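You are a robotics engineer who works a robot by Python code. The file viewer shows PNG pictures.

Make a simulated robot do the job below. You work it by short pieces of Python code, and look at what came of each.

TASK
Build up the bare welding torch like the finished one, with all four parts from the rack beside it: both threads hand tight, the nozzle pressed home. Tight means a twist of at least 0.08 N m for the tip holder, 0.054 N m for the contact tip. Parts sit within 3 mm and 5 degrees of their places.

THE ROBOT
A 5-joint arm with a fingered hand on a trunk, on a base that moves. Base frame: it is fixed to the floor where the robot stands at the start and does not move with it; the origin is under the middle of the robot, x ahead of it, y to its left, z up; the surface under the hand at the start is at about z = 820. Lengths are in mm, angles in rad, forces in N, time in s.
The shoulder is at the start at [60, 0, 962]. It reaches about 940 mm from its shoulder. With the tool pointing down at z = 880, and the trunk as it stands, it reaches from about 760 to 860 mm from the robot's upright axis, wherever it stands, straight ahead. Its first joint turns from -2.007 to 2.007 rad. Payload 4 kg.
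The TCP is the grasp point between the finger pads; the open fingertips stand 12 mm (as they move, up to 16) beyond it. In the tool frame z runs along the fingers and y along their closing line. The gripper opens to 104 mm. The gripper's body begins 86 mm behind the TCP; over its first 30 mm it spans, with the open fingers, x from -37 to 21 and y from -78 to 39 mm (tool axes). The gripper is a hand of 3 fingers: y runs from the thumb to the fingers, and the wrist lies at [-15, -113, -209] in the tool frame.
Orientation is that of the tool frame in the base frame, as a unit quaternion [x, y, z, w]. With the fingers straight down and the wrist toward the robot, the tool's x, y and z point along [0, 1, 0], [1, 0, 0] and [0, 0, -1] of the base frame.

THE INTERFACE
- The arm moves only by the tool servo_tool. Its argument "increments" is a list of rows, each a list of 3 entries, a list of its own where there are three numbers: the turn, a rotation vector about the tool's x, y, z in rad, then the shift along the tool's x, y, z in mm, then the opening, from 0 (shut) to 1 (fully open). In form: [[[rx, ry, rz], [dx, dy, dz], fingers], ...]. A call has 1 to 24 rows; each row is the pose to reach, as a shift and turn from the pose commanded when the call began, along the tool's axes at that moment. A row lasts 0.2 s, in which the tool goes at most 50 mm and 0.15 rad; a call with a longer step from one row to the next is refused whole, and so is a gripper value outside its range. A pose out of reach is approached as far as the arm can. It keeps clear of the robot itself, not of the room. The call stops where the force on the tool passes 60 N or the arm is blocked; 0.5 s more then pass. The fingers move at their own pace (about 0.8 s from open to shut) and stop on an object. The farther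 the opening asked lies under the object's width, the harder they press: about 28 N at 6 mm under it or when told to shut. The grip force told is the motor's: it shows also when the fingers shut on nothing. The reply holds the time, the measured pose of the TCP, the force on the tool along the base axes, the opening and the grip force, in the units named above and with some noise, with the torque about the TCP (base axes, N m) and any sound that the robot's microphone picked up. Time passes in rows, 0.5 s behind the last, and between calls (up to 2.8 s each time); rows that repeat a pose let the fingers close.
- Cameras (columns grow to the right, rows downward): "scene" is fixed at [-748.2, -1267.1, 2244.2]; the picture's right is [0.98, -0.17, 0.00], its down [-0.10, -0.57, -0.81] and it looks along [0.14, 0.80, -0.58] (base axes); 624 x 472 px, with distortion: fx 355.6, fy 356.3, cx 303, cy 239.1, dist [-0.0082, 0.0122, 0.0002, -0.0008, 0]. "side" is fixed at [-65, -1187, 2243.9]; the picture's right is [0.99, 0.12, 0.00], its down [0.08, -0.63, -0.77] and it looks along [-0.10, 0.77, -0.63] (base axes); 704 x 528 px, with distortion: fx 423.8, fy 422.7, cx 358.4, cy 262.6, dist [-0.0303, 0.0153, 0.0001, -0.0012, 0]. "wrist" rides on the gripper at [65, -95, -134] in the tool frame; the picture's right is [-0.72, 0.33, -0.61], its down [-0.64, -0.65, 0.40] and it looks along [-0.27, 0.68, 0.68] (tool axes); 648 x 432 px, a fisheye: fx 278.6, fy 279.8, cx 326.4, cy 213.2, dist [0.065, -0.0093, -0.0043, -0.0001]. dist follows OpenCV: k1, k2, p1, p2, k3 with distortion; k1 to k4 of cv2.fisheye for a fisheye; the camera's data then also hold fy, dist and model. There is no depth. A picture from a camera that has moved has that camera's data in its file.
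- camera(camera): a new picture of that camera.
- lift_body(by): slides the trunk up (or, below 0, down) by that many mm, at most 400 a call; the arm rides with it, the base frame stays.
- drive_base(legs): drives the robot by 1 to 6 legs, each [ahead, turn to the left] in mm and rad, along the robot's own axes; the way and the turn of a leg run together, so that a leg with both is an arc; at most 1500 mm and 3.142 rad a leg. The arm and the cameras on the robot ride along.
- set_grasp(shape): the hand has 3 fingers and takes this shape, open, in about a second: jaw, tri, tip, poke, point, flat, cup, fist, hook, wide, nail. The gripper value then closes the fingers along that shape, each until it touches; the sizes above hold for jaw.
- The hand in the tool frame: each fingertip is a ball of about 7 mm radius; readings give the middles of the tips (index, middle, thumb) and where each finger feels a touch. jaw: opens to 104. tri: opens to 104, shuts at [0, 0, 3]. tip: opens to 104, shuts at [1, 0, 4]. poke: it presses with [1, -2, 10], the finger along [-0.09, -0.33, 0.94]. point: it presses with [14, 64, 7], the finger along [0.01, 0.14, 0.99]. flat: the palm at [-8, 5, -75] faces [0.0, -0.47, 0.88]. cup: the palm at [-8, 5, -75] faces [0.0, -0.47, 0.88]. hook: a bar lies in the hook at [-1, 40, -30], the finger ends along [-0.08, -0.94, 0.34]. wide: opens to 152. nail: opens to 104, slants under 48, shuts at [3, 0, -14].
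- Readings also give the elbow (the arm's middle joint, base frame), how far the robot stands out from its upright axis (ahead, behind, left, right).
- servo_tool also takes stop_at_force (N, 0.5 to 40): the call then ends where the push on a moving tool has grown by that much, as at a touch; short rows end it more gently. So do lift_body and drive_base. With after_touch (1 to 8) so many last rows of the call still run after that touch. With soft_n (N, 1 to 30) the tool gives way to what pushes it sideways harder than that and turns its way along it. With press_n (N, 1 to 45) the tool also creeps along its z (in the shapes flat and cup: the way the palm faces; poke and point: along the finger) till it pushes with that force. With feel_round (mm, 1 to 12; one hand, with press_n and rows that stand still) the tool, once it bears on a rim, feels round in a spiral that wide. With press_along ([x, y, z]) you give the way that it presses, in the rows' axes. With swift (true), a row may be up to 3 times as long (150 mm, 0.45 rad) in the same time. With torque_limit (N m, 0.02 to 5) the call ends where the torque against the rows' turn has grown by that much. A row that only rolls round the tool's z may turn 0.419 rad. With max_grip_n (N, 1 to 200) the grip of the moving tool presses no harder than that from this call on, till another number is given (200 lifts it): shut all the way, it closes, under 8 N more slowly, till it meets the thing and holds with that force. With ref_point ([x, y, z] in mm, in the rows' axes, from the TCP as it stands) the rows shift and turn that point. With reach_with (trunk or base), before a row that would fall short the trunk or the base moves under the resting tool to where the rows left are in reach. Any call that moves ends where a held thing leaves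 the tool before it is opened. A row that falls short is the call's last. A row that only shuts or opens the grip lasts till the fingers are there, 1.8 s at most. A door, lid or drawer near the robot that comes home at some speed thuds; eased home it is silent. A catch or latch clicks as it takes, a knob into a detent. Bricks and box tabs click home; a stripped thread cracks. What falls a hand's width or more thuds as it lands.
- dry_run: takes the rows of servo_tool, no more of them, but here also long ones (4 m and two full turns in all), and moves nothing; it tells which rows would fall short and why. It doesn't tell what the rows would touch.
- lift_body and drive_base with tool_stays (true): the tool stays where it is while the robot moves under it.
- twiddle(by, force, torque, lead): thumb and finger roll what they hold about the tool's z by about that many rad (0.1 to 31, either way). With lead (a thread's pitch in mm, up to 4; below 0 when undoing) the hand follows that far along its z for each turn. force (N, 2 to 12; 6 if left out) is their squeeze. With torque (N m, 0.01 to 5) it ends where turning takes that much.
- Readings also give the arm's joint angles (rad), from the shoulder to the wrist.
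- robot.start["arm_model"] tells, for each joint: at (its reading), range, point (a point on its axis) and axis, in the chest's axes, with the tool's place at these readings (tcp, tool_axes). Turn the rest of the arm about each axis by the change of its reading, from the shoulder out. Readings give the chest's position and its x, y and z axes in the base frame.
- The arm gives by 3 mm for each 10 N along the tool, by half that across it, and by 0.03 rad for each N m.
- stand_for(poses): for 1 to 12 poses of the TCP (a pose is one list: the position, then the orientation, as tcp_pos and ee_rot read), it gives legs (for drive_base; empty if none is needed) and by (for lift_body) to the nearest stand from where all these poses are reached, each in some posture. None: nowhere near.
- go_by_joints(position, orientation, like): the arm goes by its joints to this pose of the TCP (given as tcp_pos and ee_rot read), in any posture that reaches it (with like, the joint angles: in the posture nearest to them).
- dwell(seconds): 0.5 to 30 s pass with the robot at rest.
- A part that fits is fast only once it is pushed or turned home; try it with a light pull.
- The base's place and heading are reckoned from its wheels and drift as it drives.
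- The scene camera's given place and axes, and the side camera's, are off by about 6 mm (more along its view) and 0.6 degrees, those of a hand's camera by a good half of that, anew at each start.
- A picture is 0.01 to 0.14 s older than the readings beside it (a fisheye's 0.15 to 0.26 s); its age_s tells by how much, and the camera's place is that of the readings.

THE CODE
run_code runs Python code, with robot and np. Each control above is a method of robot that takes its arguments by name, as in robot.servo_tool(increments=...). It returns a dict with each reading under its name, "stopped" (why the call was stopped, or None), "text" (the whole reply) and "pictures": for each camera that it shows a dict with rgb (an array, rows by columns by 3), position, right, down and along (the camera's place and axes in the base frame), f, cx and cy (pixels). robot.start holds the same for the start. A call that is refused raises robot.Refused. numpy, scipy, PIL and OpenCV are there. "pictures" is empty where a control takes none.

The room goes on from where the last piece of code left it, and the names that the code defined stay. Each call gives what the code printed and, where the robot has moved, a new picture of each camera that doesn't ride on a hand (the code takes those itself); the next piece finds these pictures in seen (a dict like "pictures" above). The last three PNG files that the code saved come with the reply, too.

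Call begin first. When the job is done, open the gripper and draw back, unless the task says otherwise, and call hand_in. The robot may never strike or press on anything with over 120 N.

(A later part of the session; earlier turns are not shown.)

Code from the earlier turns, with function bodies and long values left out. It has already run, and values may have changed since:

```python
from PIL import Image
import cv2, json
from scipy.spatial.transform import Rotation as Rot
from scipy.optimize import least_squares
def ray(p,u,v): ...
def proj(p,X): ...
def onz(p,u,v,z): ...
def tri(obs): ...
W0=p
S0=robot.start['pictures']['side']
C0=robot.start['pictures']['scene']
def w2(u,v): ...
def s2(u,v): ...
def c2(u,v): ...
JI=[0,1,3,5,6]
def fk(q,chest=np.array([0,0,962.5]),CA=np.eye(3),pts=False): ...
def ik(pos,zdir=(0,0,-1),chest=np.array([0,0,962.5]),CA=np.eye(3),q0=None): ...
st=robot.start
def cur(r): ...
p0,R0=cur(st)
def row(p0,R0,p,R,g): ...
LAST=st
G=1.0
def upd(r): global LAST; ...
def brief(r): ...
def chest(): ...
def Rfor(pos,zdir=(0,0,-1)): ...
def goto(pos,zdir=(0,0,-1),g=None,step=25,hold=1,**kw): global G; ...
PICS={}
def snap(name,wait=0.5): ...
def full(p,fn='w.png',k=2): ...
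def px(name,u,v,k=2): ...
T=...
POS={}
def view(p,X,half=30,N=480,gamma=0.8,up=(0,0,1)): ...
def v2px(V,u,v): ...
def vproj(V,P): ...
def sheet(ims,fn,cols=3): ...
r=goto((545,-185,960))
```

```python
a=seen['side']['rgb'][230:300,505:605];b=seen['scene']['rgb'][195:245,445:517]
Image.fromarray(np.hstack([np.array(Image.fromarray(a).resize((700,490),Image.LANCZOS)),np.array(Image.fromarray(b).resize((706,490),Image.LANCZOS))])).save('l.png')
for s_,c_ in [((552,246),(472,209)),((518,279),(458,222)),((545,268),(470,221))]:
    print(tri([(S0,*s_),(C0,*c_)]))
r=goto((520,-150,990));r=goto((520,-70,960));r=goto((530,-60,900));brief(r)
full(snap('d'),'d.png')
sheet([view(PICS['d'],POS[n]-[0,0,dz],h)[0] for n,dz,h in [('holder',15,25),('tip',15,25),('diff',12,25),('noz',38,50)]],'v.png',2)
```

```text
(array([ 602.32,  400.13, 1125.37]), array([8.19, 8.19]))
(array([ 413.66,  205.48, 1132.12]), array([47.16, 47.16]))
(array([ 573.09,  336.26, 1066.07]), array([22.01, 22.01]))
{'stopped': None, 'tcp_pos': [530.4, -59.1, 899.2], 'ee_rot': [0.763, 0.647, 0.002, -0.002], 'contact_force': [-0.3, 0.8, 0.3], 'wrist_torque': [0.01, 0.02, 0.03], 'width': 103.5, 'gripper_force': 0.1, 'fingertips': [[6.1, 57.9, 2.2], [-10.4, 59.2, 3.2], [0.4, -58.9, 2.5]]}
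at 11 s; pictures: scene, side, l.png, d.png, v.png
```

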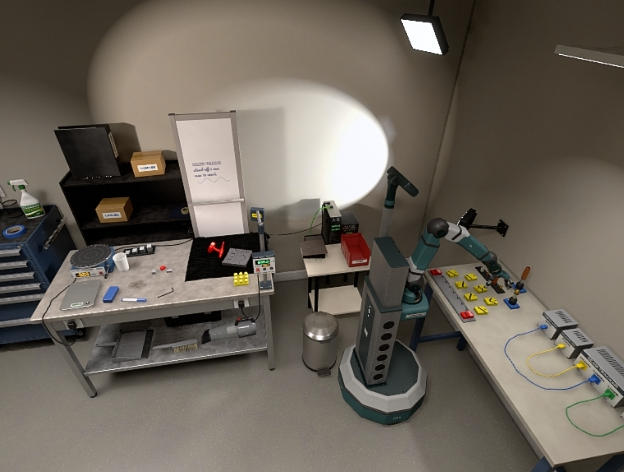

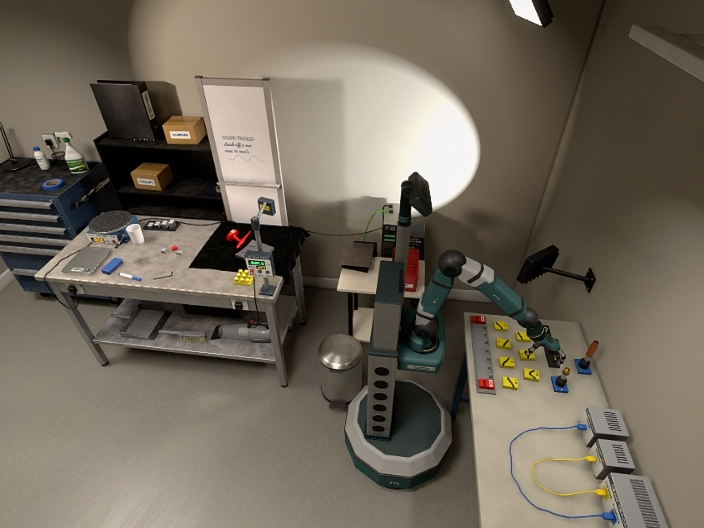

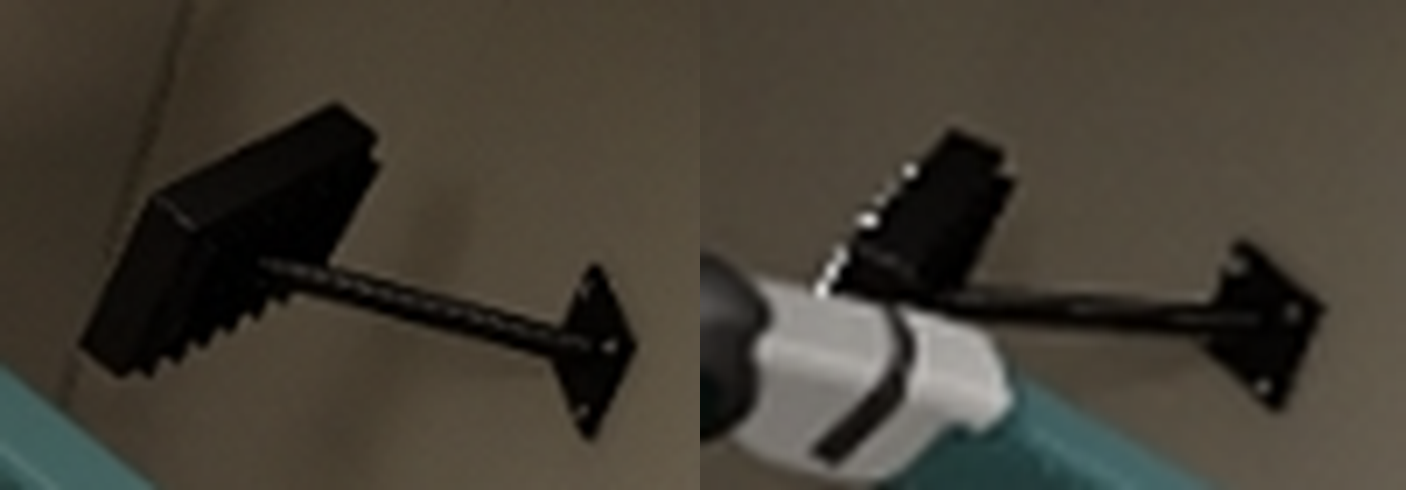

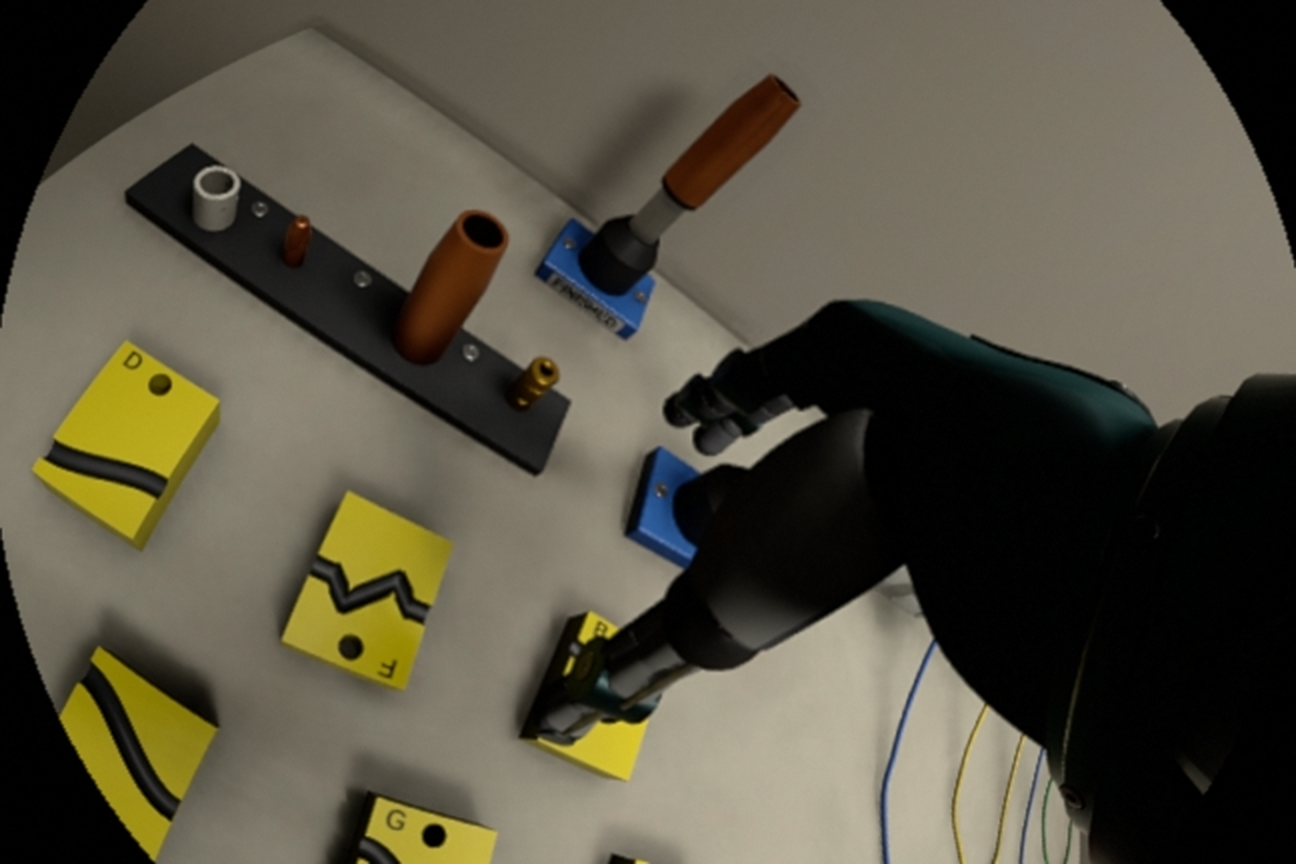

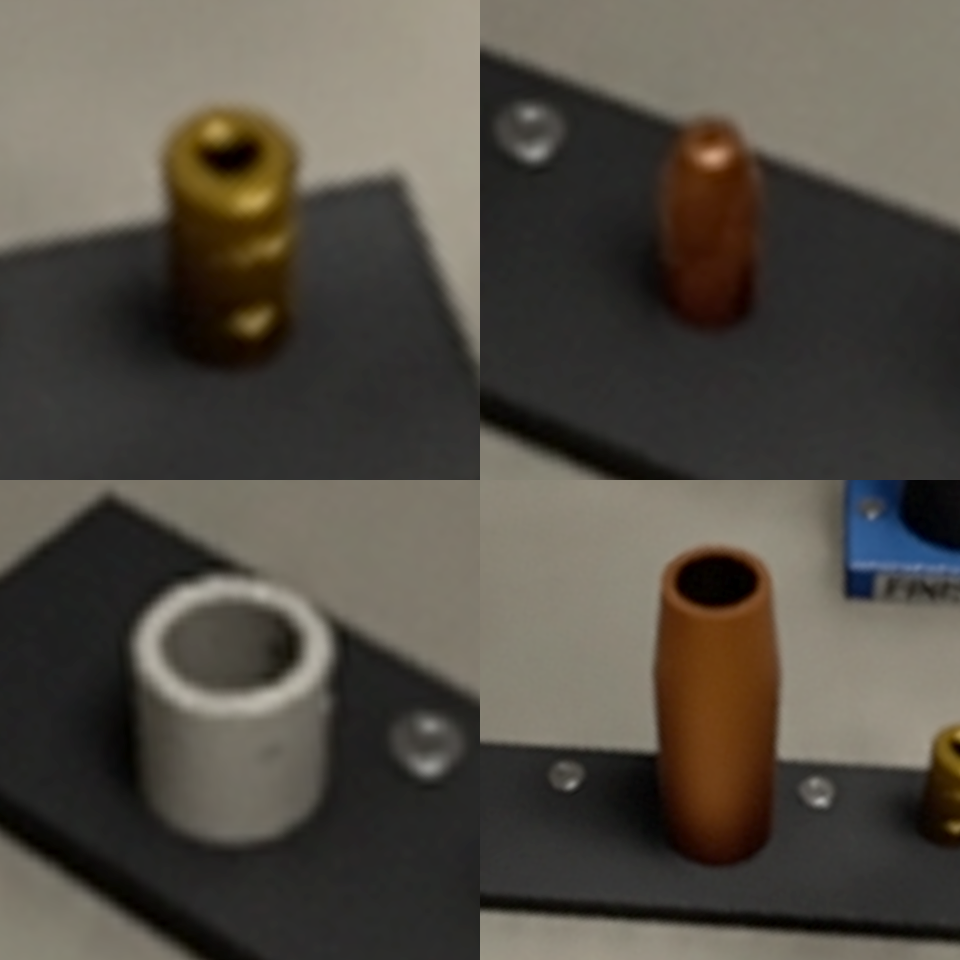

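```python
r=goto((510,-60,980))
r=upd(robot.set_grasp(shape='tip'));print(r['text'])
full(snap('t_open'),'a.png')
r=goto((510,-60,980),g=0.25,hold=4);brief(r)
full(snap('t_25'),'b.png')
def zd(pitch,side): return np.array([np.tan(pitch),np.tan(side),-1.])
CAL=[((500,-60,930),0,0),((540,-60,920),0.5,0),((560,-40,960),0.7,0),((470,-60,930),-0.3,0),((500,-40,940),0,0.3),((500,-100,940),0,-0.3),((520,20,950),0.3,0.3),((500,-150,950),0.3,-0.3),((480,-180,900),0,0),((480,30,900),0,0)]
for i,(pos,pi_,si) in enumerate(CAL):
    c,CA=chest();q,e=ik(np.array(pos,float),zd(pi_,si),c,CA);p_,R_,P=fk(q,c,CA,pts=True)
    print(i,q[JI],round(e,1),'wrist',P[3],'cam',p_+R_@[65,-95,-134])
for s_,c_ in [((160,197),(145,243)),((335,102),(255,128)),((378,135),(303,150)),((260,262),(235,300))]:
    print(tri([(S0,505+s_[0]/7-.5,230+s_[1]/7-.5),(C0,445+c_[0]/9.8-.5,195+c_[1]/9.8-.5)]))
```

```text
clock: 13.2
tcp_pos: [511.6, -58.5, 980.7]
ee_rot: [0.763, 0.646, 0.0, -0.001]
contact_force: [0.2, 0.3, -0.8]
wrist_torque: [-0.01, 0.01, -0.02]
width: 98.2
gripper_force: 0.1
shape: tip
fingertips: [[0.8, 57.7, 2.6], [-9.4, -2.5, -45.4], [0.4, -58.9, 2.5]]
joint angles: [0.162, -0.099, 0.0, 2.098, 0.0, 0.499, 0.003]
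elbow: [63.7, -0.2, 1301.4]
trunk travel left (down, up): [-475.0, 515.0]
robot x, y, heading: [-0.4, 0.0, 0.002]
stands out: [579.0, 286.0, 326.0, 326.0]
chest position: [-0.2, 0.9, 962.5]
chest axes: [[1.0, 0.0, 0.0], [0.0, 1.0, -0.0001], [0.0, 0.0001, 1.0]]
{'stopped': None, 'tcp_pos': [508.6, -60.3, 980.3], 'ee_rot': [0.764, 0.646, 0.0, -0.001], 'contact_force': [0.2, -0.2, 0.0], 'wrist_torque': [0.02, -0.02, 0.02], 'width': 29.0, 'gripper_force': 16.6, 'fingertips': [[1.7, 11.7, 2.3], [-8.9, -3.0, -48.0], [1.3, -19.7, 1.9]]}
0 [ 0.17 -0.07  2.22  0.34  0.  ] 0.0 wrist [ 385.55  -55.56 1139.25] cam [ 417.48   20.25 1064.  ]
1 [ 0.17 -0.01  2.48 -0.46  0.13] 0.0 wrist [ 339.89  -46.29 1049.11] cam [ 409.29   26.68 1001.28]
2 [ 0.12 -0.02  2.49 -0.67  0.13] 0.0 wrist [ 337.77  -32.81 1046.4 ] cam [ 412.05   42.21 1010.58]
3 [ 0.18  0.01  2.07  0.72 -0.09] 0.0 wrist [ 422.48  -63.77 1163.73] cam [ 425.47   14.13 1084.04]
4 [ 0.16 -0.06  2.16  0.5   0.51] 0.0 wrist [ 396.98  -54.01 1154.69] cam [ 456.71   22.3  1099.53]
5 [ 0.22 -0.06  2.18  0.37 -0.5 ] 0.0 wrist [ 391.18  -72.26 1150.46] cam [ 394.68  -16.02 1054.29]
6 [ 0.02 -0.14  2.36  0.04  0.5 ] 0.0 wrist [ 353.45   -6.28 1118.74] cam [ 417.88   77.13 1082.34]
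7 [ 0.34 -0.14  2.4  -0.11 -0.29] 0.0 wrist [ 330.99  -94.94 1109.09] cam [ 383.65  -41.43 1026.68]
8 [0.44 0.02 2.23 0.25 0.  ] 0.0 wrist [ 370.81 -145.4  1109.25] cam [ 421.68  -80.76 1034.  ]
9 [-0.03 -0.08  2.34  0.24  0.  ] 0.0 wrist [ 367.04   11.08 1109.25] cam [ 382.88   91.79 1034.  ]
(array([ 490.78,  339.38, 1098.76]), array([10.06, 10.06]))
(array([ 612.85,  429.32, 1116.54]), array([9.15, 9.15]))
(array([ 638.04,  410.94, 1107.44]), array([10.15, 10.15]))
(array([ 564.79,  339.55, 1050.77]), array([8.27, 8.27]))
at 16 s; pictures: scene, side, a.png, b.png
```

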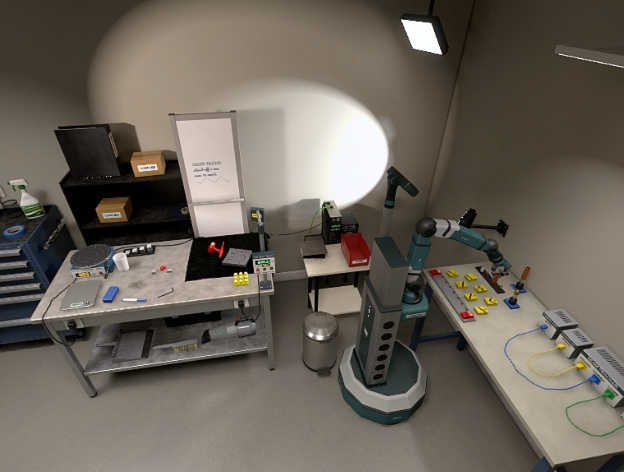

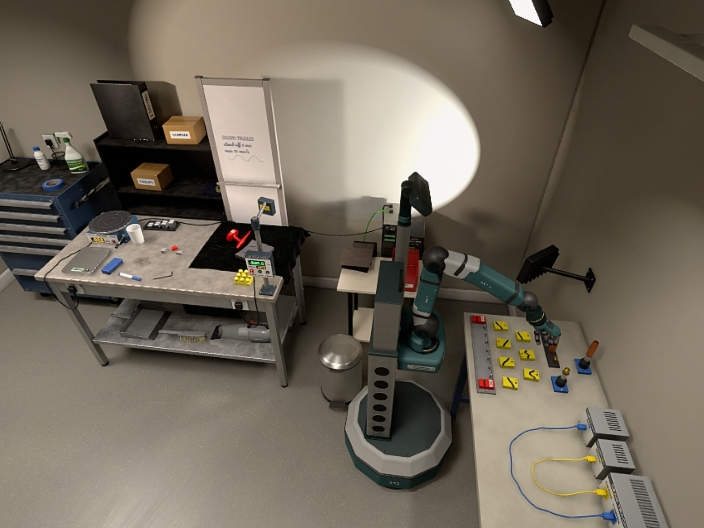

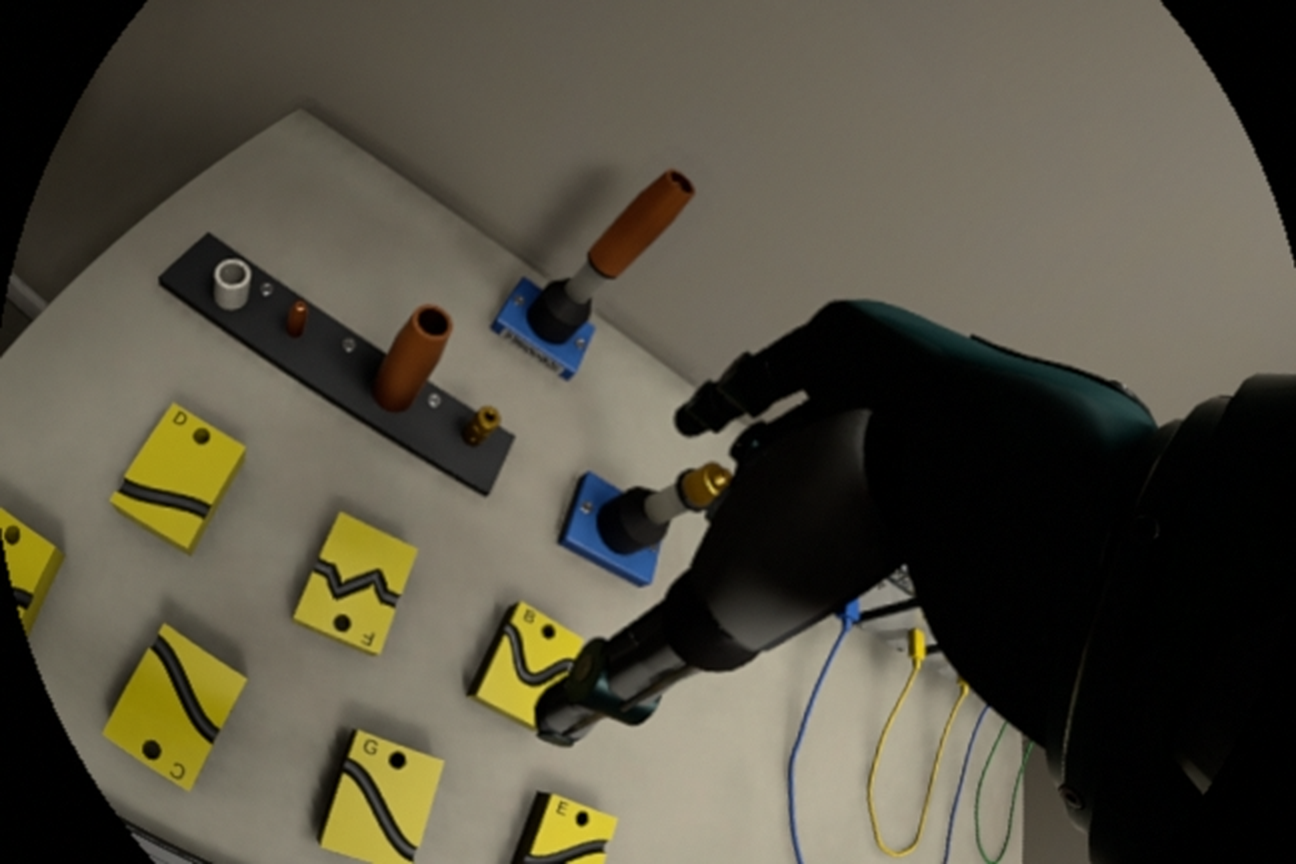

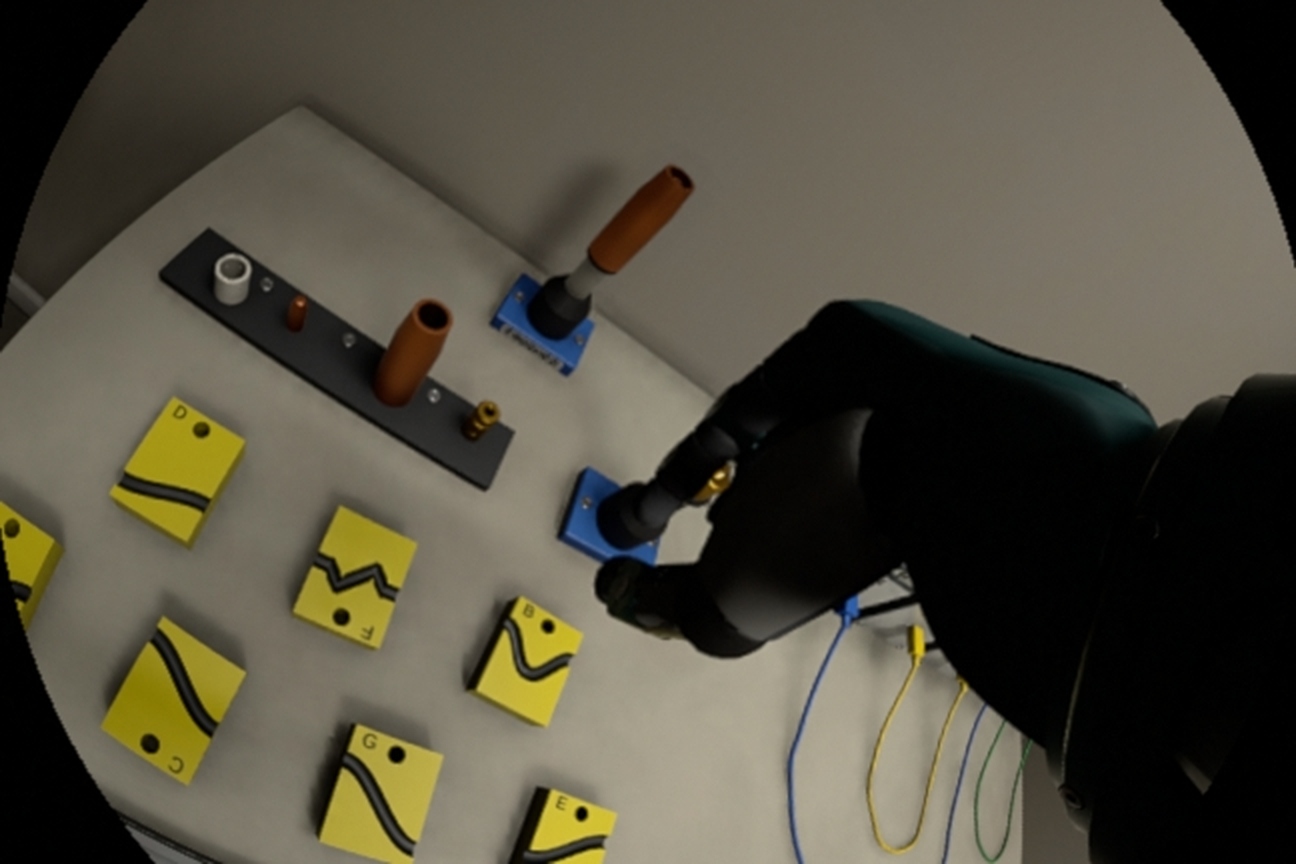

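```python
L=[]
for i in range(10):
    r=upd(robot.dwell(seconds=0.5));c,CA=chest();pf,Rf=fk(r['joint angles'],c,CA)
    pc=robot.camera(camera='wrist')['pictures']['wrist']
    L.append(np.r_[r['tcp_pos'],pf,pc['position']]);print(r['tcp_pos'],r['ee_rot'],pf,r['joint angles'],pc['position'],pc['along']*100,r['contact_force'],r['width'],r['gripper_force'])
print(np.mean(L,0),np.std(L,0));print(r['text'])
```

```text
[508.6, -60.3, 980.2] [0.764, 0.646, 0.0, -0.001] [508.52 -58.99 980.35] [0.166, -0.105, 0.0, 2.107, 0.0, 0.496, 0.002] [ 428.6   19.6 1113.2] [ 62.93 -37.79 -67.91] [0.2, -0.1, -0.4] 27.6 0.0
[508.6, -60.3, 980.2] [0.764, 0.646, 0.0, -0.001] [508.52 -58.99 980.35] [0.166, -0.105, 0.0, 2.107, 0.0, 0.496, 0.002] [ 428.6   19.6 1113.2] [ 62.93 -37.79 -67.91] [0.4, 0.4, -0.9] 27.6 0.1
[508.6, -60.3, 980.2] [0.764, 0.646, 0.0, -0.001] [508.52 -58.99 980.35] [0.166, -0.105, 0.0, 2.107, 0.0, 0.496, 0.002] [ 428.6   19.6 1113.2] [ 62.93 -37.79 -67.91] [-0.4, 0.4, 0.9] 27.6 0.0
[508.6, -60.3, 980.2] [0.764, 0.646, 0.0, -0.001] [508.52 -58.99 980.35] [0.166, -0.105, 0.0, 2.107, 0.0, 0.496, 0.002] [ 428.6   19.6 1113.2] [ 62.93 -37.79 -67.91] [0.3, 0.3, -0.2] 27.6 0.2
[508.6, -60.3, 980.2] [0.764, 0.646, 0.0, -0.001] [508.52 -58.99 980.35] [0.166, -0.105, 0.0, 2.107, 0.0, 0.496, 0.002] [ 428.6   19.6 1113.2] [ 62.93 -37.79 -67.9 ] [0.2, -0.2, -0.7] 27.6 0.1
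[508.6, -60.3, 980.2] [0.764, 0.646, 0.0, -0.001] [508.52 -58.99 980.35] [0.166, -0.105, 0.0, 2.107, 0.0, 0.496, 0.002] [ 428.6   19.6 1113.2] [ 62.93 -37.79 -67.91] [-0.3, 0.0, 0.6] 27.6 0.0
[508.6, -60.3, 980.2] [0.764, 0.646, 0.0, -0.001] [508.52 -58.99 980.35] [0.166, -0.105, 0.0, 2.107, 0.0, 0.496, 0.002] [ 428.6   19.6 1113.2] [ 62.93 -37.79 -67.9 ] [-0.3, -0.5, 0.4] 27.6 0.1
[508.6, -60.3, 980.2] [0.764, 0.646, 0.0, -0.001] [508.52 -58.99 980.35] [0.166, -0.105, 0.0, 2.107, 0.0, 0.496, 0.002] [ 428.6   19.6 1113.2] [ 62.93 -37.79 -67.91] [0.3, -0.5, -0.6] 27.6 0.0
[508.6, -60.3, 980.2] [0.764, 0.646, 0.0, -0.001] [508.52 -58.99 980.35] [0.166, -0.105, 0.0, 2.107, 0.0, 0.496, 0.002] [ 428.6   19.6 1113.2] [ 62.93 -37.79 -67.91] [-0.4, 0.4, 0.3] 27.6 0.1
[508.6, -60.3, 980.2] [0.764, 0.646, 0.0, -0.001] [508.52 -58.99 980.35] [0.166, -0.105, 0.0, 2.107, 0.0, 0.496, 0.002] [ 428.6   19.6 1113.2] [ 62.93 -37.79 -67.9 ] [-0.3, 0.0, 0.0] 27.6 0.1
[ 508.6   -60.3   980.2   508.52  -58.99  980.35  428.6    19.6  1113.2 ] [0. 0. 0. 0. 0. 0. 0. 0. 0.]
clock: 20.8
tcp_pos: [508.6, -60.3, 980.2]
ee_rot: [0.764, 0.646, 0.0, -0.001]
contact_force: [-0.3, 0.0, 0.0]
mean force: [-0.18, -0.21, -0.16]
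wrist_torque: [0.04, -0.02, -0.03]
width: 27.6
gripper_force: 0.1
shape: tip
fingertips: [[0.4, 19.8, 4.1], [-9.1, -3.1, -47.4], [0.7, -21.4, 3.0]]
joint angles: [0.166, -0.105, 0.0, 2.107, 0.0, 0.496, 0.002]
elbow: [61.9, -1.0, 1304.0]
trunk travel left (down, up): [-475.0, 515.0]
robot x, y, heading: [-0.4, 0.0, 0.002]
stands out: [557.0, 286.0, 326.0, 326.0]
chest position: [-0.2, 0.9, 962.5]
chest axes: [[1.0, 0.0, 0.0], [0.0, 1.0, -0.0001], [0.0, 0.0001, 1.0]]
at 21 s; pictures: scene, side
```

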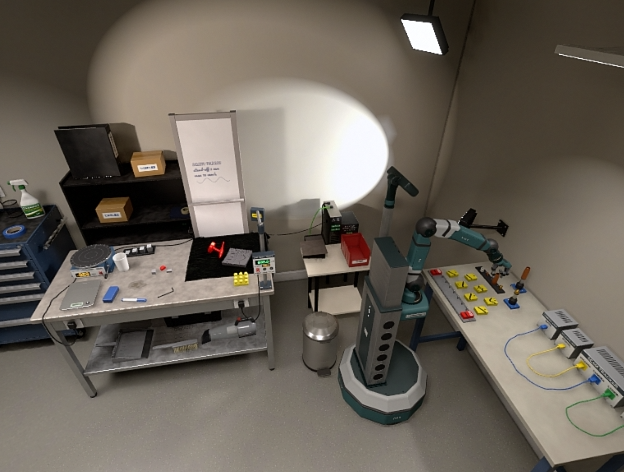

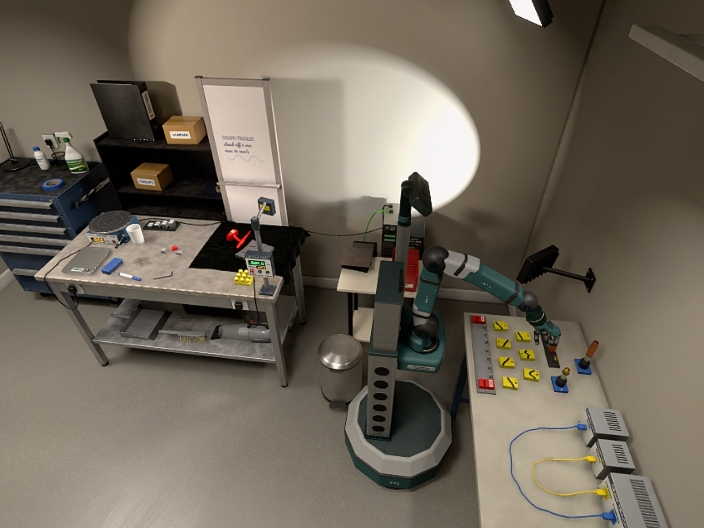

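```python
CAL=[((500,-60,930),0,0),((530,-60,930),0.45,0),((550,-30,960),0.62,0),((470,-60,930),-0.3,0),((500,-40,940),0,0.35),((500,-100,940),0,-0.35),((520,20,950),0.3,0.3),((500,-150,950),0.3,-0.3),((480,-180,900),0,0),((480,-60,890),-0.25,-0.3),((480,30,900),0,0),((520,60,960),-0.3,0.2)]
for i,(pos,pi_,si) in enumerate(CAL):
    r=goto(pos,zd(pi_,si));p=snap('k%d'%i);print(i,r['stopped'],pos,LAST['tcp_pos'],cur(LAST)[1][:,2]-zd(pi_,si)/np.linalg.norm(zd(pi_,si)),r['contact_force'])
    if r['stopped']: break
ims=[PICS['k%d'%i]['rgb'] for i in range(12)]
Image.fromarray(np.vstack([np.hstack(ims[j*3:j*3+3]) for j in range(4)])).save('a.png')
```

```text
0 None (500, -60, 930) [501.5, -61.2, 929.1] [-0. -0.  0.] [0.3, -0.4, -0.7]
1 None (530, -60, 930) [529.0, -60.4, 930.8] [ 0. -0.  0.] [0.1, -0.1, 0.3]
2 None (550, -30, 960) [549.7, -28.7, 959.9] [0. 0. 0.] [-0.3, 0.2, 0.2]
3 None (470, -60, 930) [470.4, -59.1, 929.6] [ 0.01  0.   -0.  ] [0.1, 0.9, 0.6]
4 None (500, -40, 940) [500.1, -41.1, 939.9] [-0.01  0.    0.  ] [-0.2, 0.0, 1.2]
5 None (500, -100, 940) [498.9, -100.6, 941.3] [ 0. -0.  0.] [0.8, -0.3, -0.5]
6 None (520, 20, 950) [520.6, 20.4, 948.8] [-0.01 -0.   -0.  ] [-1.1, -0.9, -0.4]
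7 None (500, -150, 950) [499.5, -149.3, 949.6] [-0.  0. -0.] [-0.4, 0.3, 0.1]
8 None (480, -180, 900) [479.0, -179.8, 901.4] [0.01 0.   0.  ] [1.1, -0.1, -0.7]
9 None (480, -60, 890) [481.3, -58.5, 888.3] [-0.  0. -0.] [0.4, -0.5, 0.2]
10 None (480, 30, 900) [479.0, 28.7, 899.2] [-0.   -0.01  0.  ] [0.3, 0.7, -0.6]
11 None (520, 60, 960) [520.2, 59.7, 959.3] [-0.    0.01  0.  ] [-0.2, -0.6, -0.6]
at 53 s; pictures: scene, side, a.png
```

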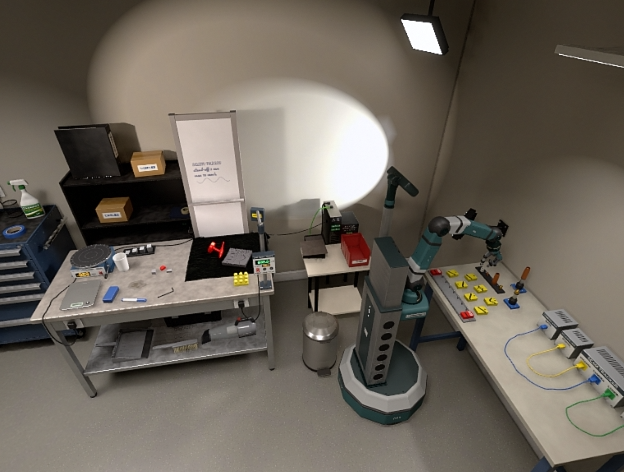

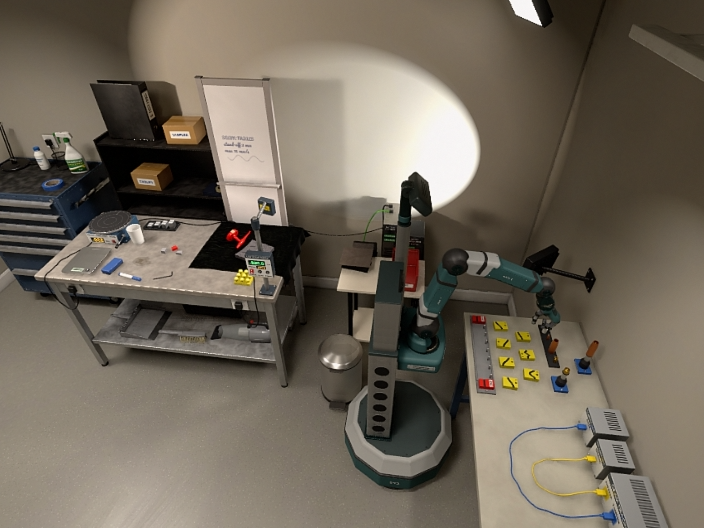

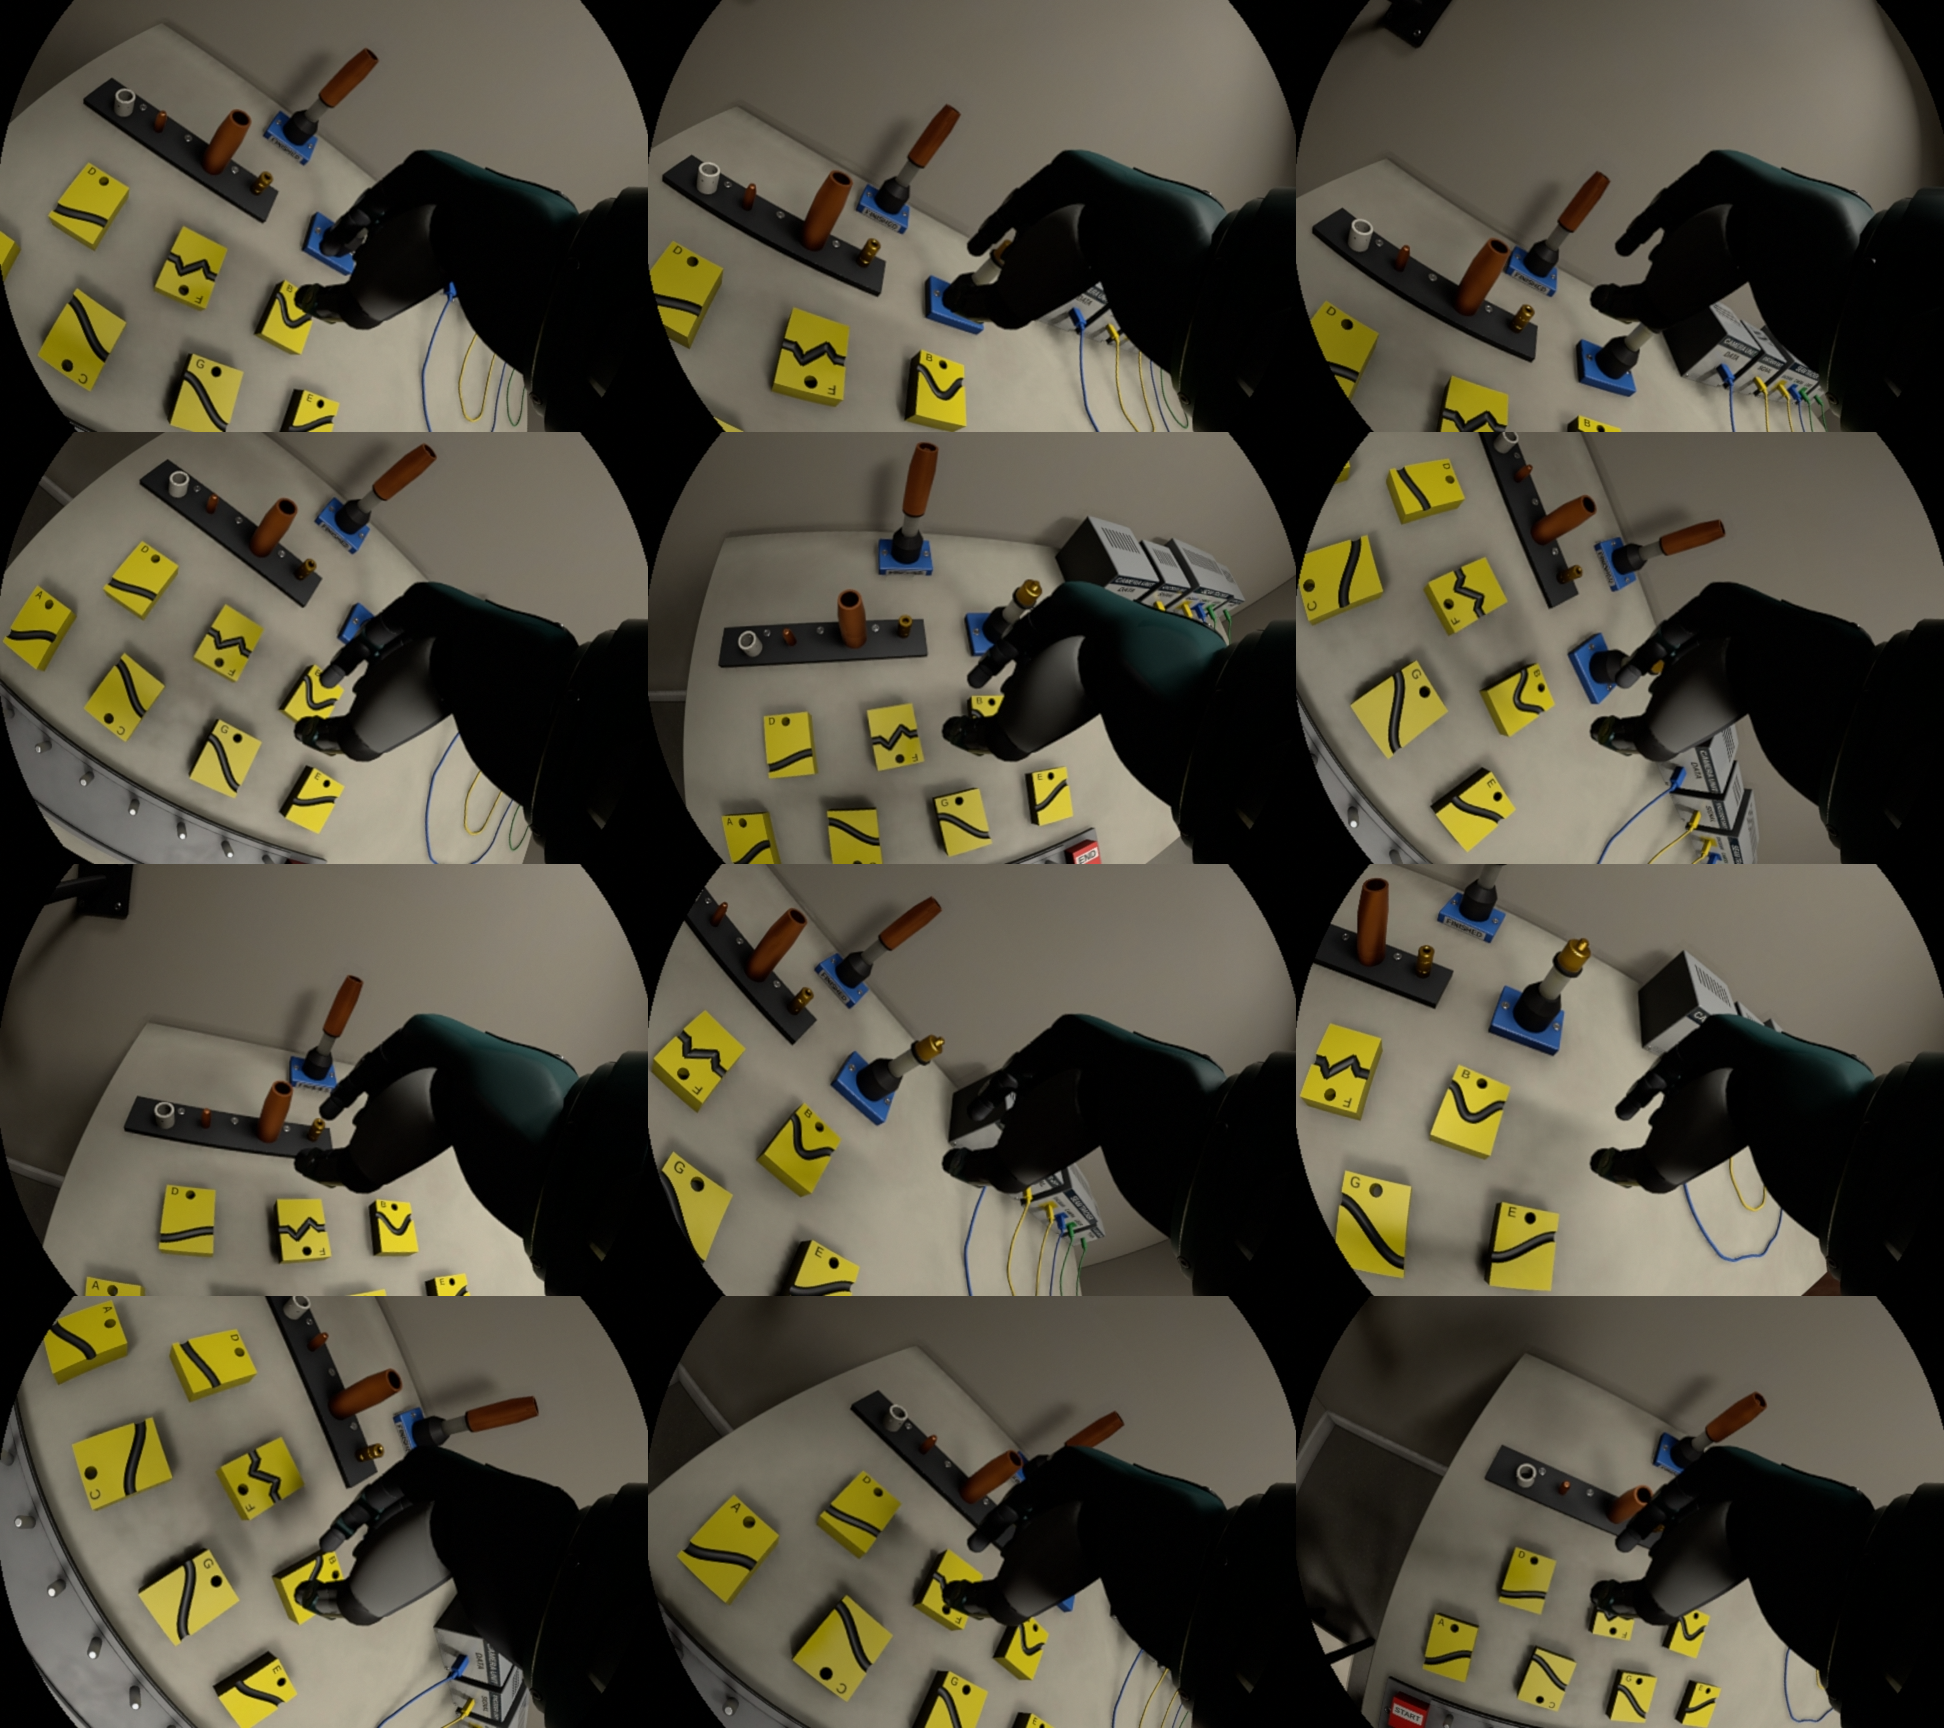

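```python
LM={'D':[('t_25',201,430),('d',160,384),('a',152,586)],'F':[('t_25',341,617),('d',350,648),('a',269,738)],'B':[('t_25',547,626),('c',305,621),('a',443,743)],'G':[('t_25',396,754),('d',433,835),('b',217,781)],'E':[('t_25',581,814),('c',390,852),('b',428,828)]}
LP={n:tri([px(*a) for a in o])[0] for n,o in LM.items()};print(LP)
zt=np.mean([v[2] for v in LP.values()])
LP['C']=onz(*px('t_25',150,744),zt);LP['A']=onz(*px('t_25',12,527),zt)
LL={n:onz(*px('t_25',*uv),zt) for n,uv in dict(D=(180,412),F=(367,633),B=(528,611),G=(369,742),E=(561,803),C=(176,765)).items()}
def top(p,X,half=10,N=100):
    s=(np.arange(N)-(N-1)/2)*2*half/N;uu,vv=np.meshgrid(s,s)
    P=np.array(X)+np.stack([uu,vv,0*uu],-1);m=proj(p,P.reshape(-1,3)).reshape(N,N,2).astype(np.float32)
    return cv2.remap(p['rgb'],m[...,0],m[...,1],cv2.INTER_CUBIC),P
names=['a','b','c','d','t_open','t_25']+['k%d'%i for i in range(12)]
ims=[top(PICS[n],LP[k],10,80)[0] for k in LP for n in names]+[top(PICS[n],LL[k],10,80)[0] for k in LL for n in names]
sheet(ims,'a.png',len(names))
```

```text
{'D': array([517.91,  99.86, 840.79]), 'F': array([475.48,  -1.03, 841.83]), 'B': array([ 517.88, -102.69,  837.07]), 'G': array([428.35, -50.35, 832.92]), 'E': array([ 427.58, -153.96,  834.4 ])}
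at 53 s; pictures: a.png
```

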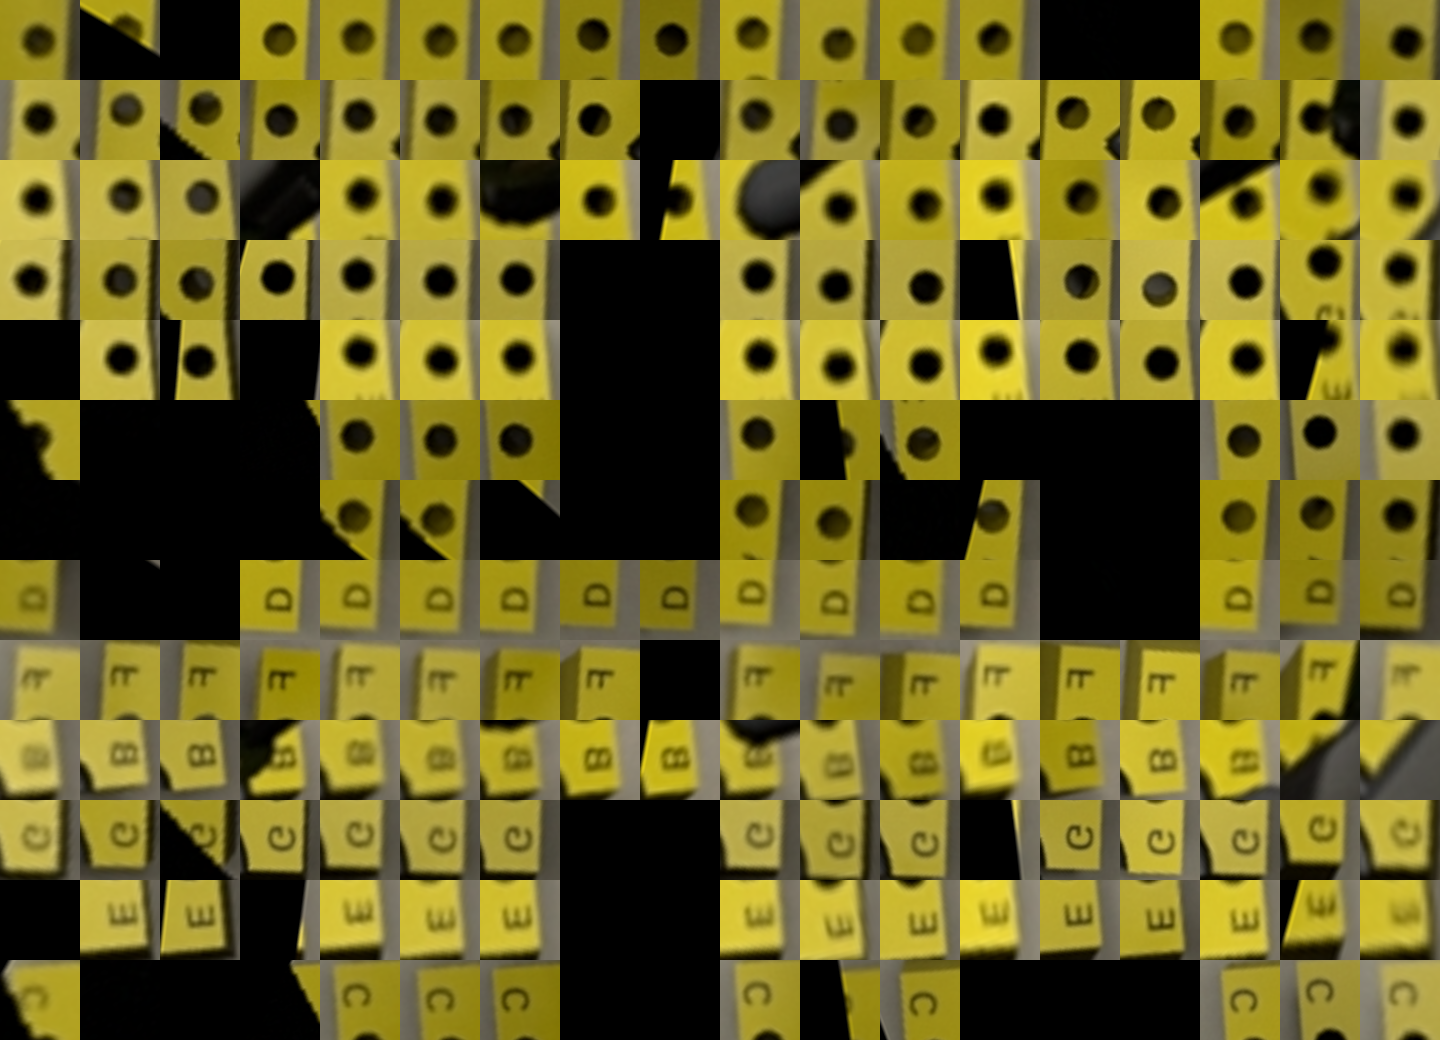

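```python
from scipy import ndimage as ndi
def hole(p,X):
    X=np.array(X,float)
    im,P=top(p,X,10,100);g=im[...,:2].astype(float).mean(2)
    gs=ndi.uniform_filter(g,21);sub=gs[28:72,28:72];iy,ix=np.unravel_index(sub.argmin(),sub.shape);c=np.array([ix+28.,iy+28.])
    for it in range(3):
        pts=[]
        for a in np.linspace(0,2*np.pi,36,endpoint=False):
            rr=np.arange(8,33,0.5);xy=c+rr[:,None]*[np.cos(a),np.sin(a)]
            v=ndi.map_coordinates(g,[xy[:,1],xy[:,0]],order=1,mode='nearest')
            i0=v[:8].mean();o0=v[-6:].mean()
            if o0-i0<25 or o0<70: return None
            k=np.where(v<(i0+o0)/2)[0].max()
            if k>=len(v)-1: return None
            t=((i0+o0)/2-v[k])/(v[k+1]-v[k]);pts.append(xy[k]+t*(xy[k+1]-xy[k]))
        pts=np.array(pts);A=np.c_[2*pts,np.ones(len(pts))];s=np.linalg.lstsq(A,(pts**2).sum(1),rcond=None)[0];c=s[:2]
    rad=np.linalg.norm(pts-c,axis=1)
    if rad.std()>1.0: return None
    Xc=X+np.r_[(c-49.5)*0.2,0]
    return proj(p,Xc)[0],rad.mean()*0.2
def getobs(names):
    O=[]
    for n in names:
        for k in LP:
            h=hole(PICS[n],LP[k])
            if h is not None: O.append((n,k,h[0]))
    return O
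OBS=getobs(names);print(len(OBS))
def camR(p): return Rot.from_matrix(np.array([p['right'],p['down'],p['along']]).T).as_matrix()
# nominal mount
ms=[(PICS[n]['tcp'][1].T@(PICS[n]['position']-PICS[n]['tcp'][0]),PICS[n]['tcp'][1].T@camR(PICS[n])) for n in names]
TC=np.mean([m[0] for m in ms],0);RC=Rot.from_matrix([m[1] for m in ms]).mean().as_matrix();print(TC,np.std([m[0] for m in ms],0),RC)
def corr(p,he,dv=np.zeros(6)):
    Rc=camR(p);Rt=Rc@RC.T;tcp=p['position']-Rt@TC
    Rt2=Rot.from_rotvec(dv[3:]).as_matrix()@Rt;tcp2=tcp+dv[:3]
    Rc2=Rt2@Rot.from_rotvec(he[3:6]).as_matrix()@RC
    q=dict(p);q['position']=tcp2+Rt2@(TC+he[:3]);q['right'],q['down'],q['along']=Rc2.T;q['T']=(tcp2,Rt2)
    return q
keys=list(LP)
def BA(OBS,names,sp,sr,spx=0.15):
    def f(x):
        he=x[:6];L=x[6:6+3*len(keys)].reshape(-1,3);D=x[6+3*len(keys):].reshape(-1,6)
        Q={n:corr(PICS[n],he,D[i]) for i,n in enumerate(names)}
        r=[(proj(Q[n],L[keys.index(k)])[0]-uv)/spx for n,k,uv in OBS]
        return np.r_[np.concatenate(r),(D[:,:3]/sp).ravel(),(D[:,3:]/sr).ravel(),he[:3]/4,he[3:]/0.007]
    x0=np.r_[np.zeros(6),np.concatenate([LP[k] for k in keys]),np.zeros(6*len(names))]
    s=least_squares(f,x0,x_scale='jac');C=np.linalg.inv(s.jac.T@s.jac)
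    print('he',s.x[:3],s.x[3:6]*1e3,'sd',np.sqrt(np.diag(C))[:3],np.sqrt(np.diag(C))[3:6]*1e3,'rms px',np.sqrt(np.mean(s.fun[:2*len(OBS)]**2))*spx,'cost',s.cost)
    return s.x
x=BA(OBS,names,0.01,1e-5)
print(x[6:27].reshape(-1,3))
x=BA(OBS,names,0.6,0.003)
print(x[6:27].reshape(-1,3));D=x[27:].reshape(-1,6);print(np.c_[D[:,:3],D[:,3:]*1e3])
```

```text
83
[  64.99  -92.82 -133.19] [1.32 1.06 0.97] [[-0.72 -0.64 -0.27]
 [ 0.33 -0.65  0.68]
 [-0.61  0.4   0.68]]
he [0.31 0.22 1.07] [-0.83  3.92 -0.78] sd [0.08 0.1  0.08] [0.35 0.3  0.19] rms px 0.7762435876806252 cost 2280.8399660313335
[[ 518.99  101.7   837.11]
 [ 476.91   -0.41  836.17]
 [ 519.15 -101.54  836.25]
 [ 428.9   -48.3   836.02]
 [ 428.63 -152.08  834.55]
 [ 387.11   52.12  839.42]
 [ 429.52  151.96  835.98]]
he [ 0.61 -0.69  1.45] [-2.49  2.03 -1.74] sd [0.62 0.62 0.63] [2.16 1.77 1.82] rms px 0.03985664071004855 cost 32.62721587128272
[[ 518.94  101.99  835.76]
 [ 476.38   -0.61  836.09]
 [ 518.52 -101.45  836.36]
 [ 428.5   -48.43  836.08]
 [ 428.23 -151.26  836.23]
 [ 386.33   52.33  836.01]
 [ 428.87  152.4   835.58]]
[[ 0.28 -0.13 -0.01 -1.04 -1.83 -0.47]
 [-0.64  0.5  -0.12  2.36  2.18  0.42]
 [-0.24  0.52 -0.01  1.56  0.81  0.73]
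 [-0.04 -0.29 -0.25 -0.87 -0.52 -0.25]
 [ 0.08  0.29 -0.79  1.13 -1.11 -0.82]
 [-0.2  -0.32  0.14 -1.87  0.61  0.87]
 [ 0.69 -0.35 -0.05 -1.5  -1.94 -0.14]
 [-0.5   0.36  0.94 -0.87  1.07  1.27]
 [-0.02  0.03 -0.    0.06  0.05  0.04]
 [ 0.81  0.38  0.93  1.92 -0.96 -2.12]
 [-0.22 -1.66  0.62 -1.83  0.74 -0.69]
 [ 0.   -0.9   0.48 -0.77  0.72  0.82]
 [ 0.23  0.54 -0.3  -0.34 -0.67  2.27]
 [ 0.54  0.66 -0.54 -0.56  0.14 -1.62]
 [-0.1  -0.62 -0.71 -1.07  0.99 -1.86]
 [ 0.03 -0.56  0.45  2.07 -0.27 -0.51]
 [ 0.09  1.4  -0.65  0.67 -1.29  1.81]
 [-0.8   0.16 -0.13  0.87  1.73 -1.17]]
at 53 s; pictures: none, as the robot has not moved
```

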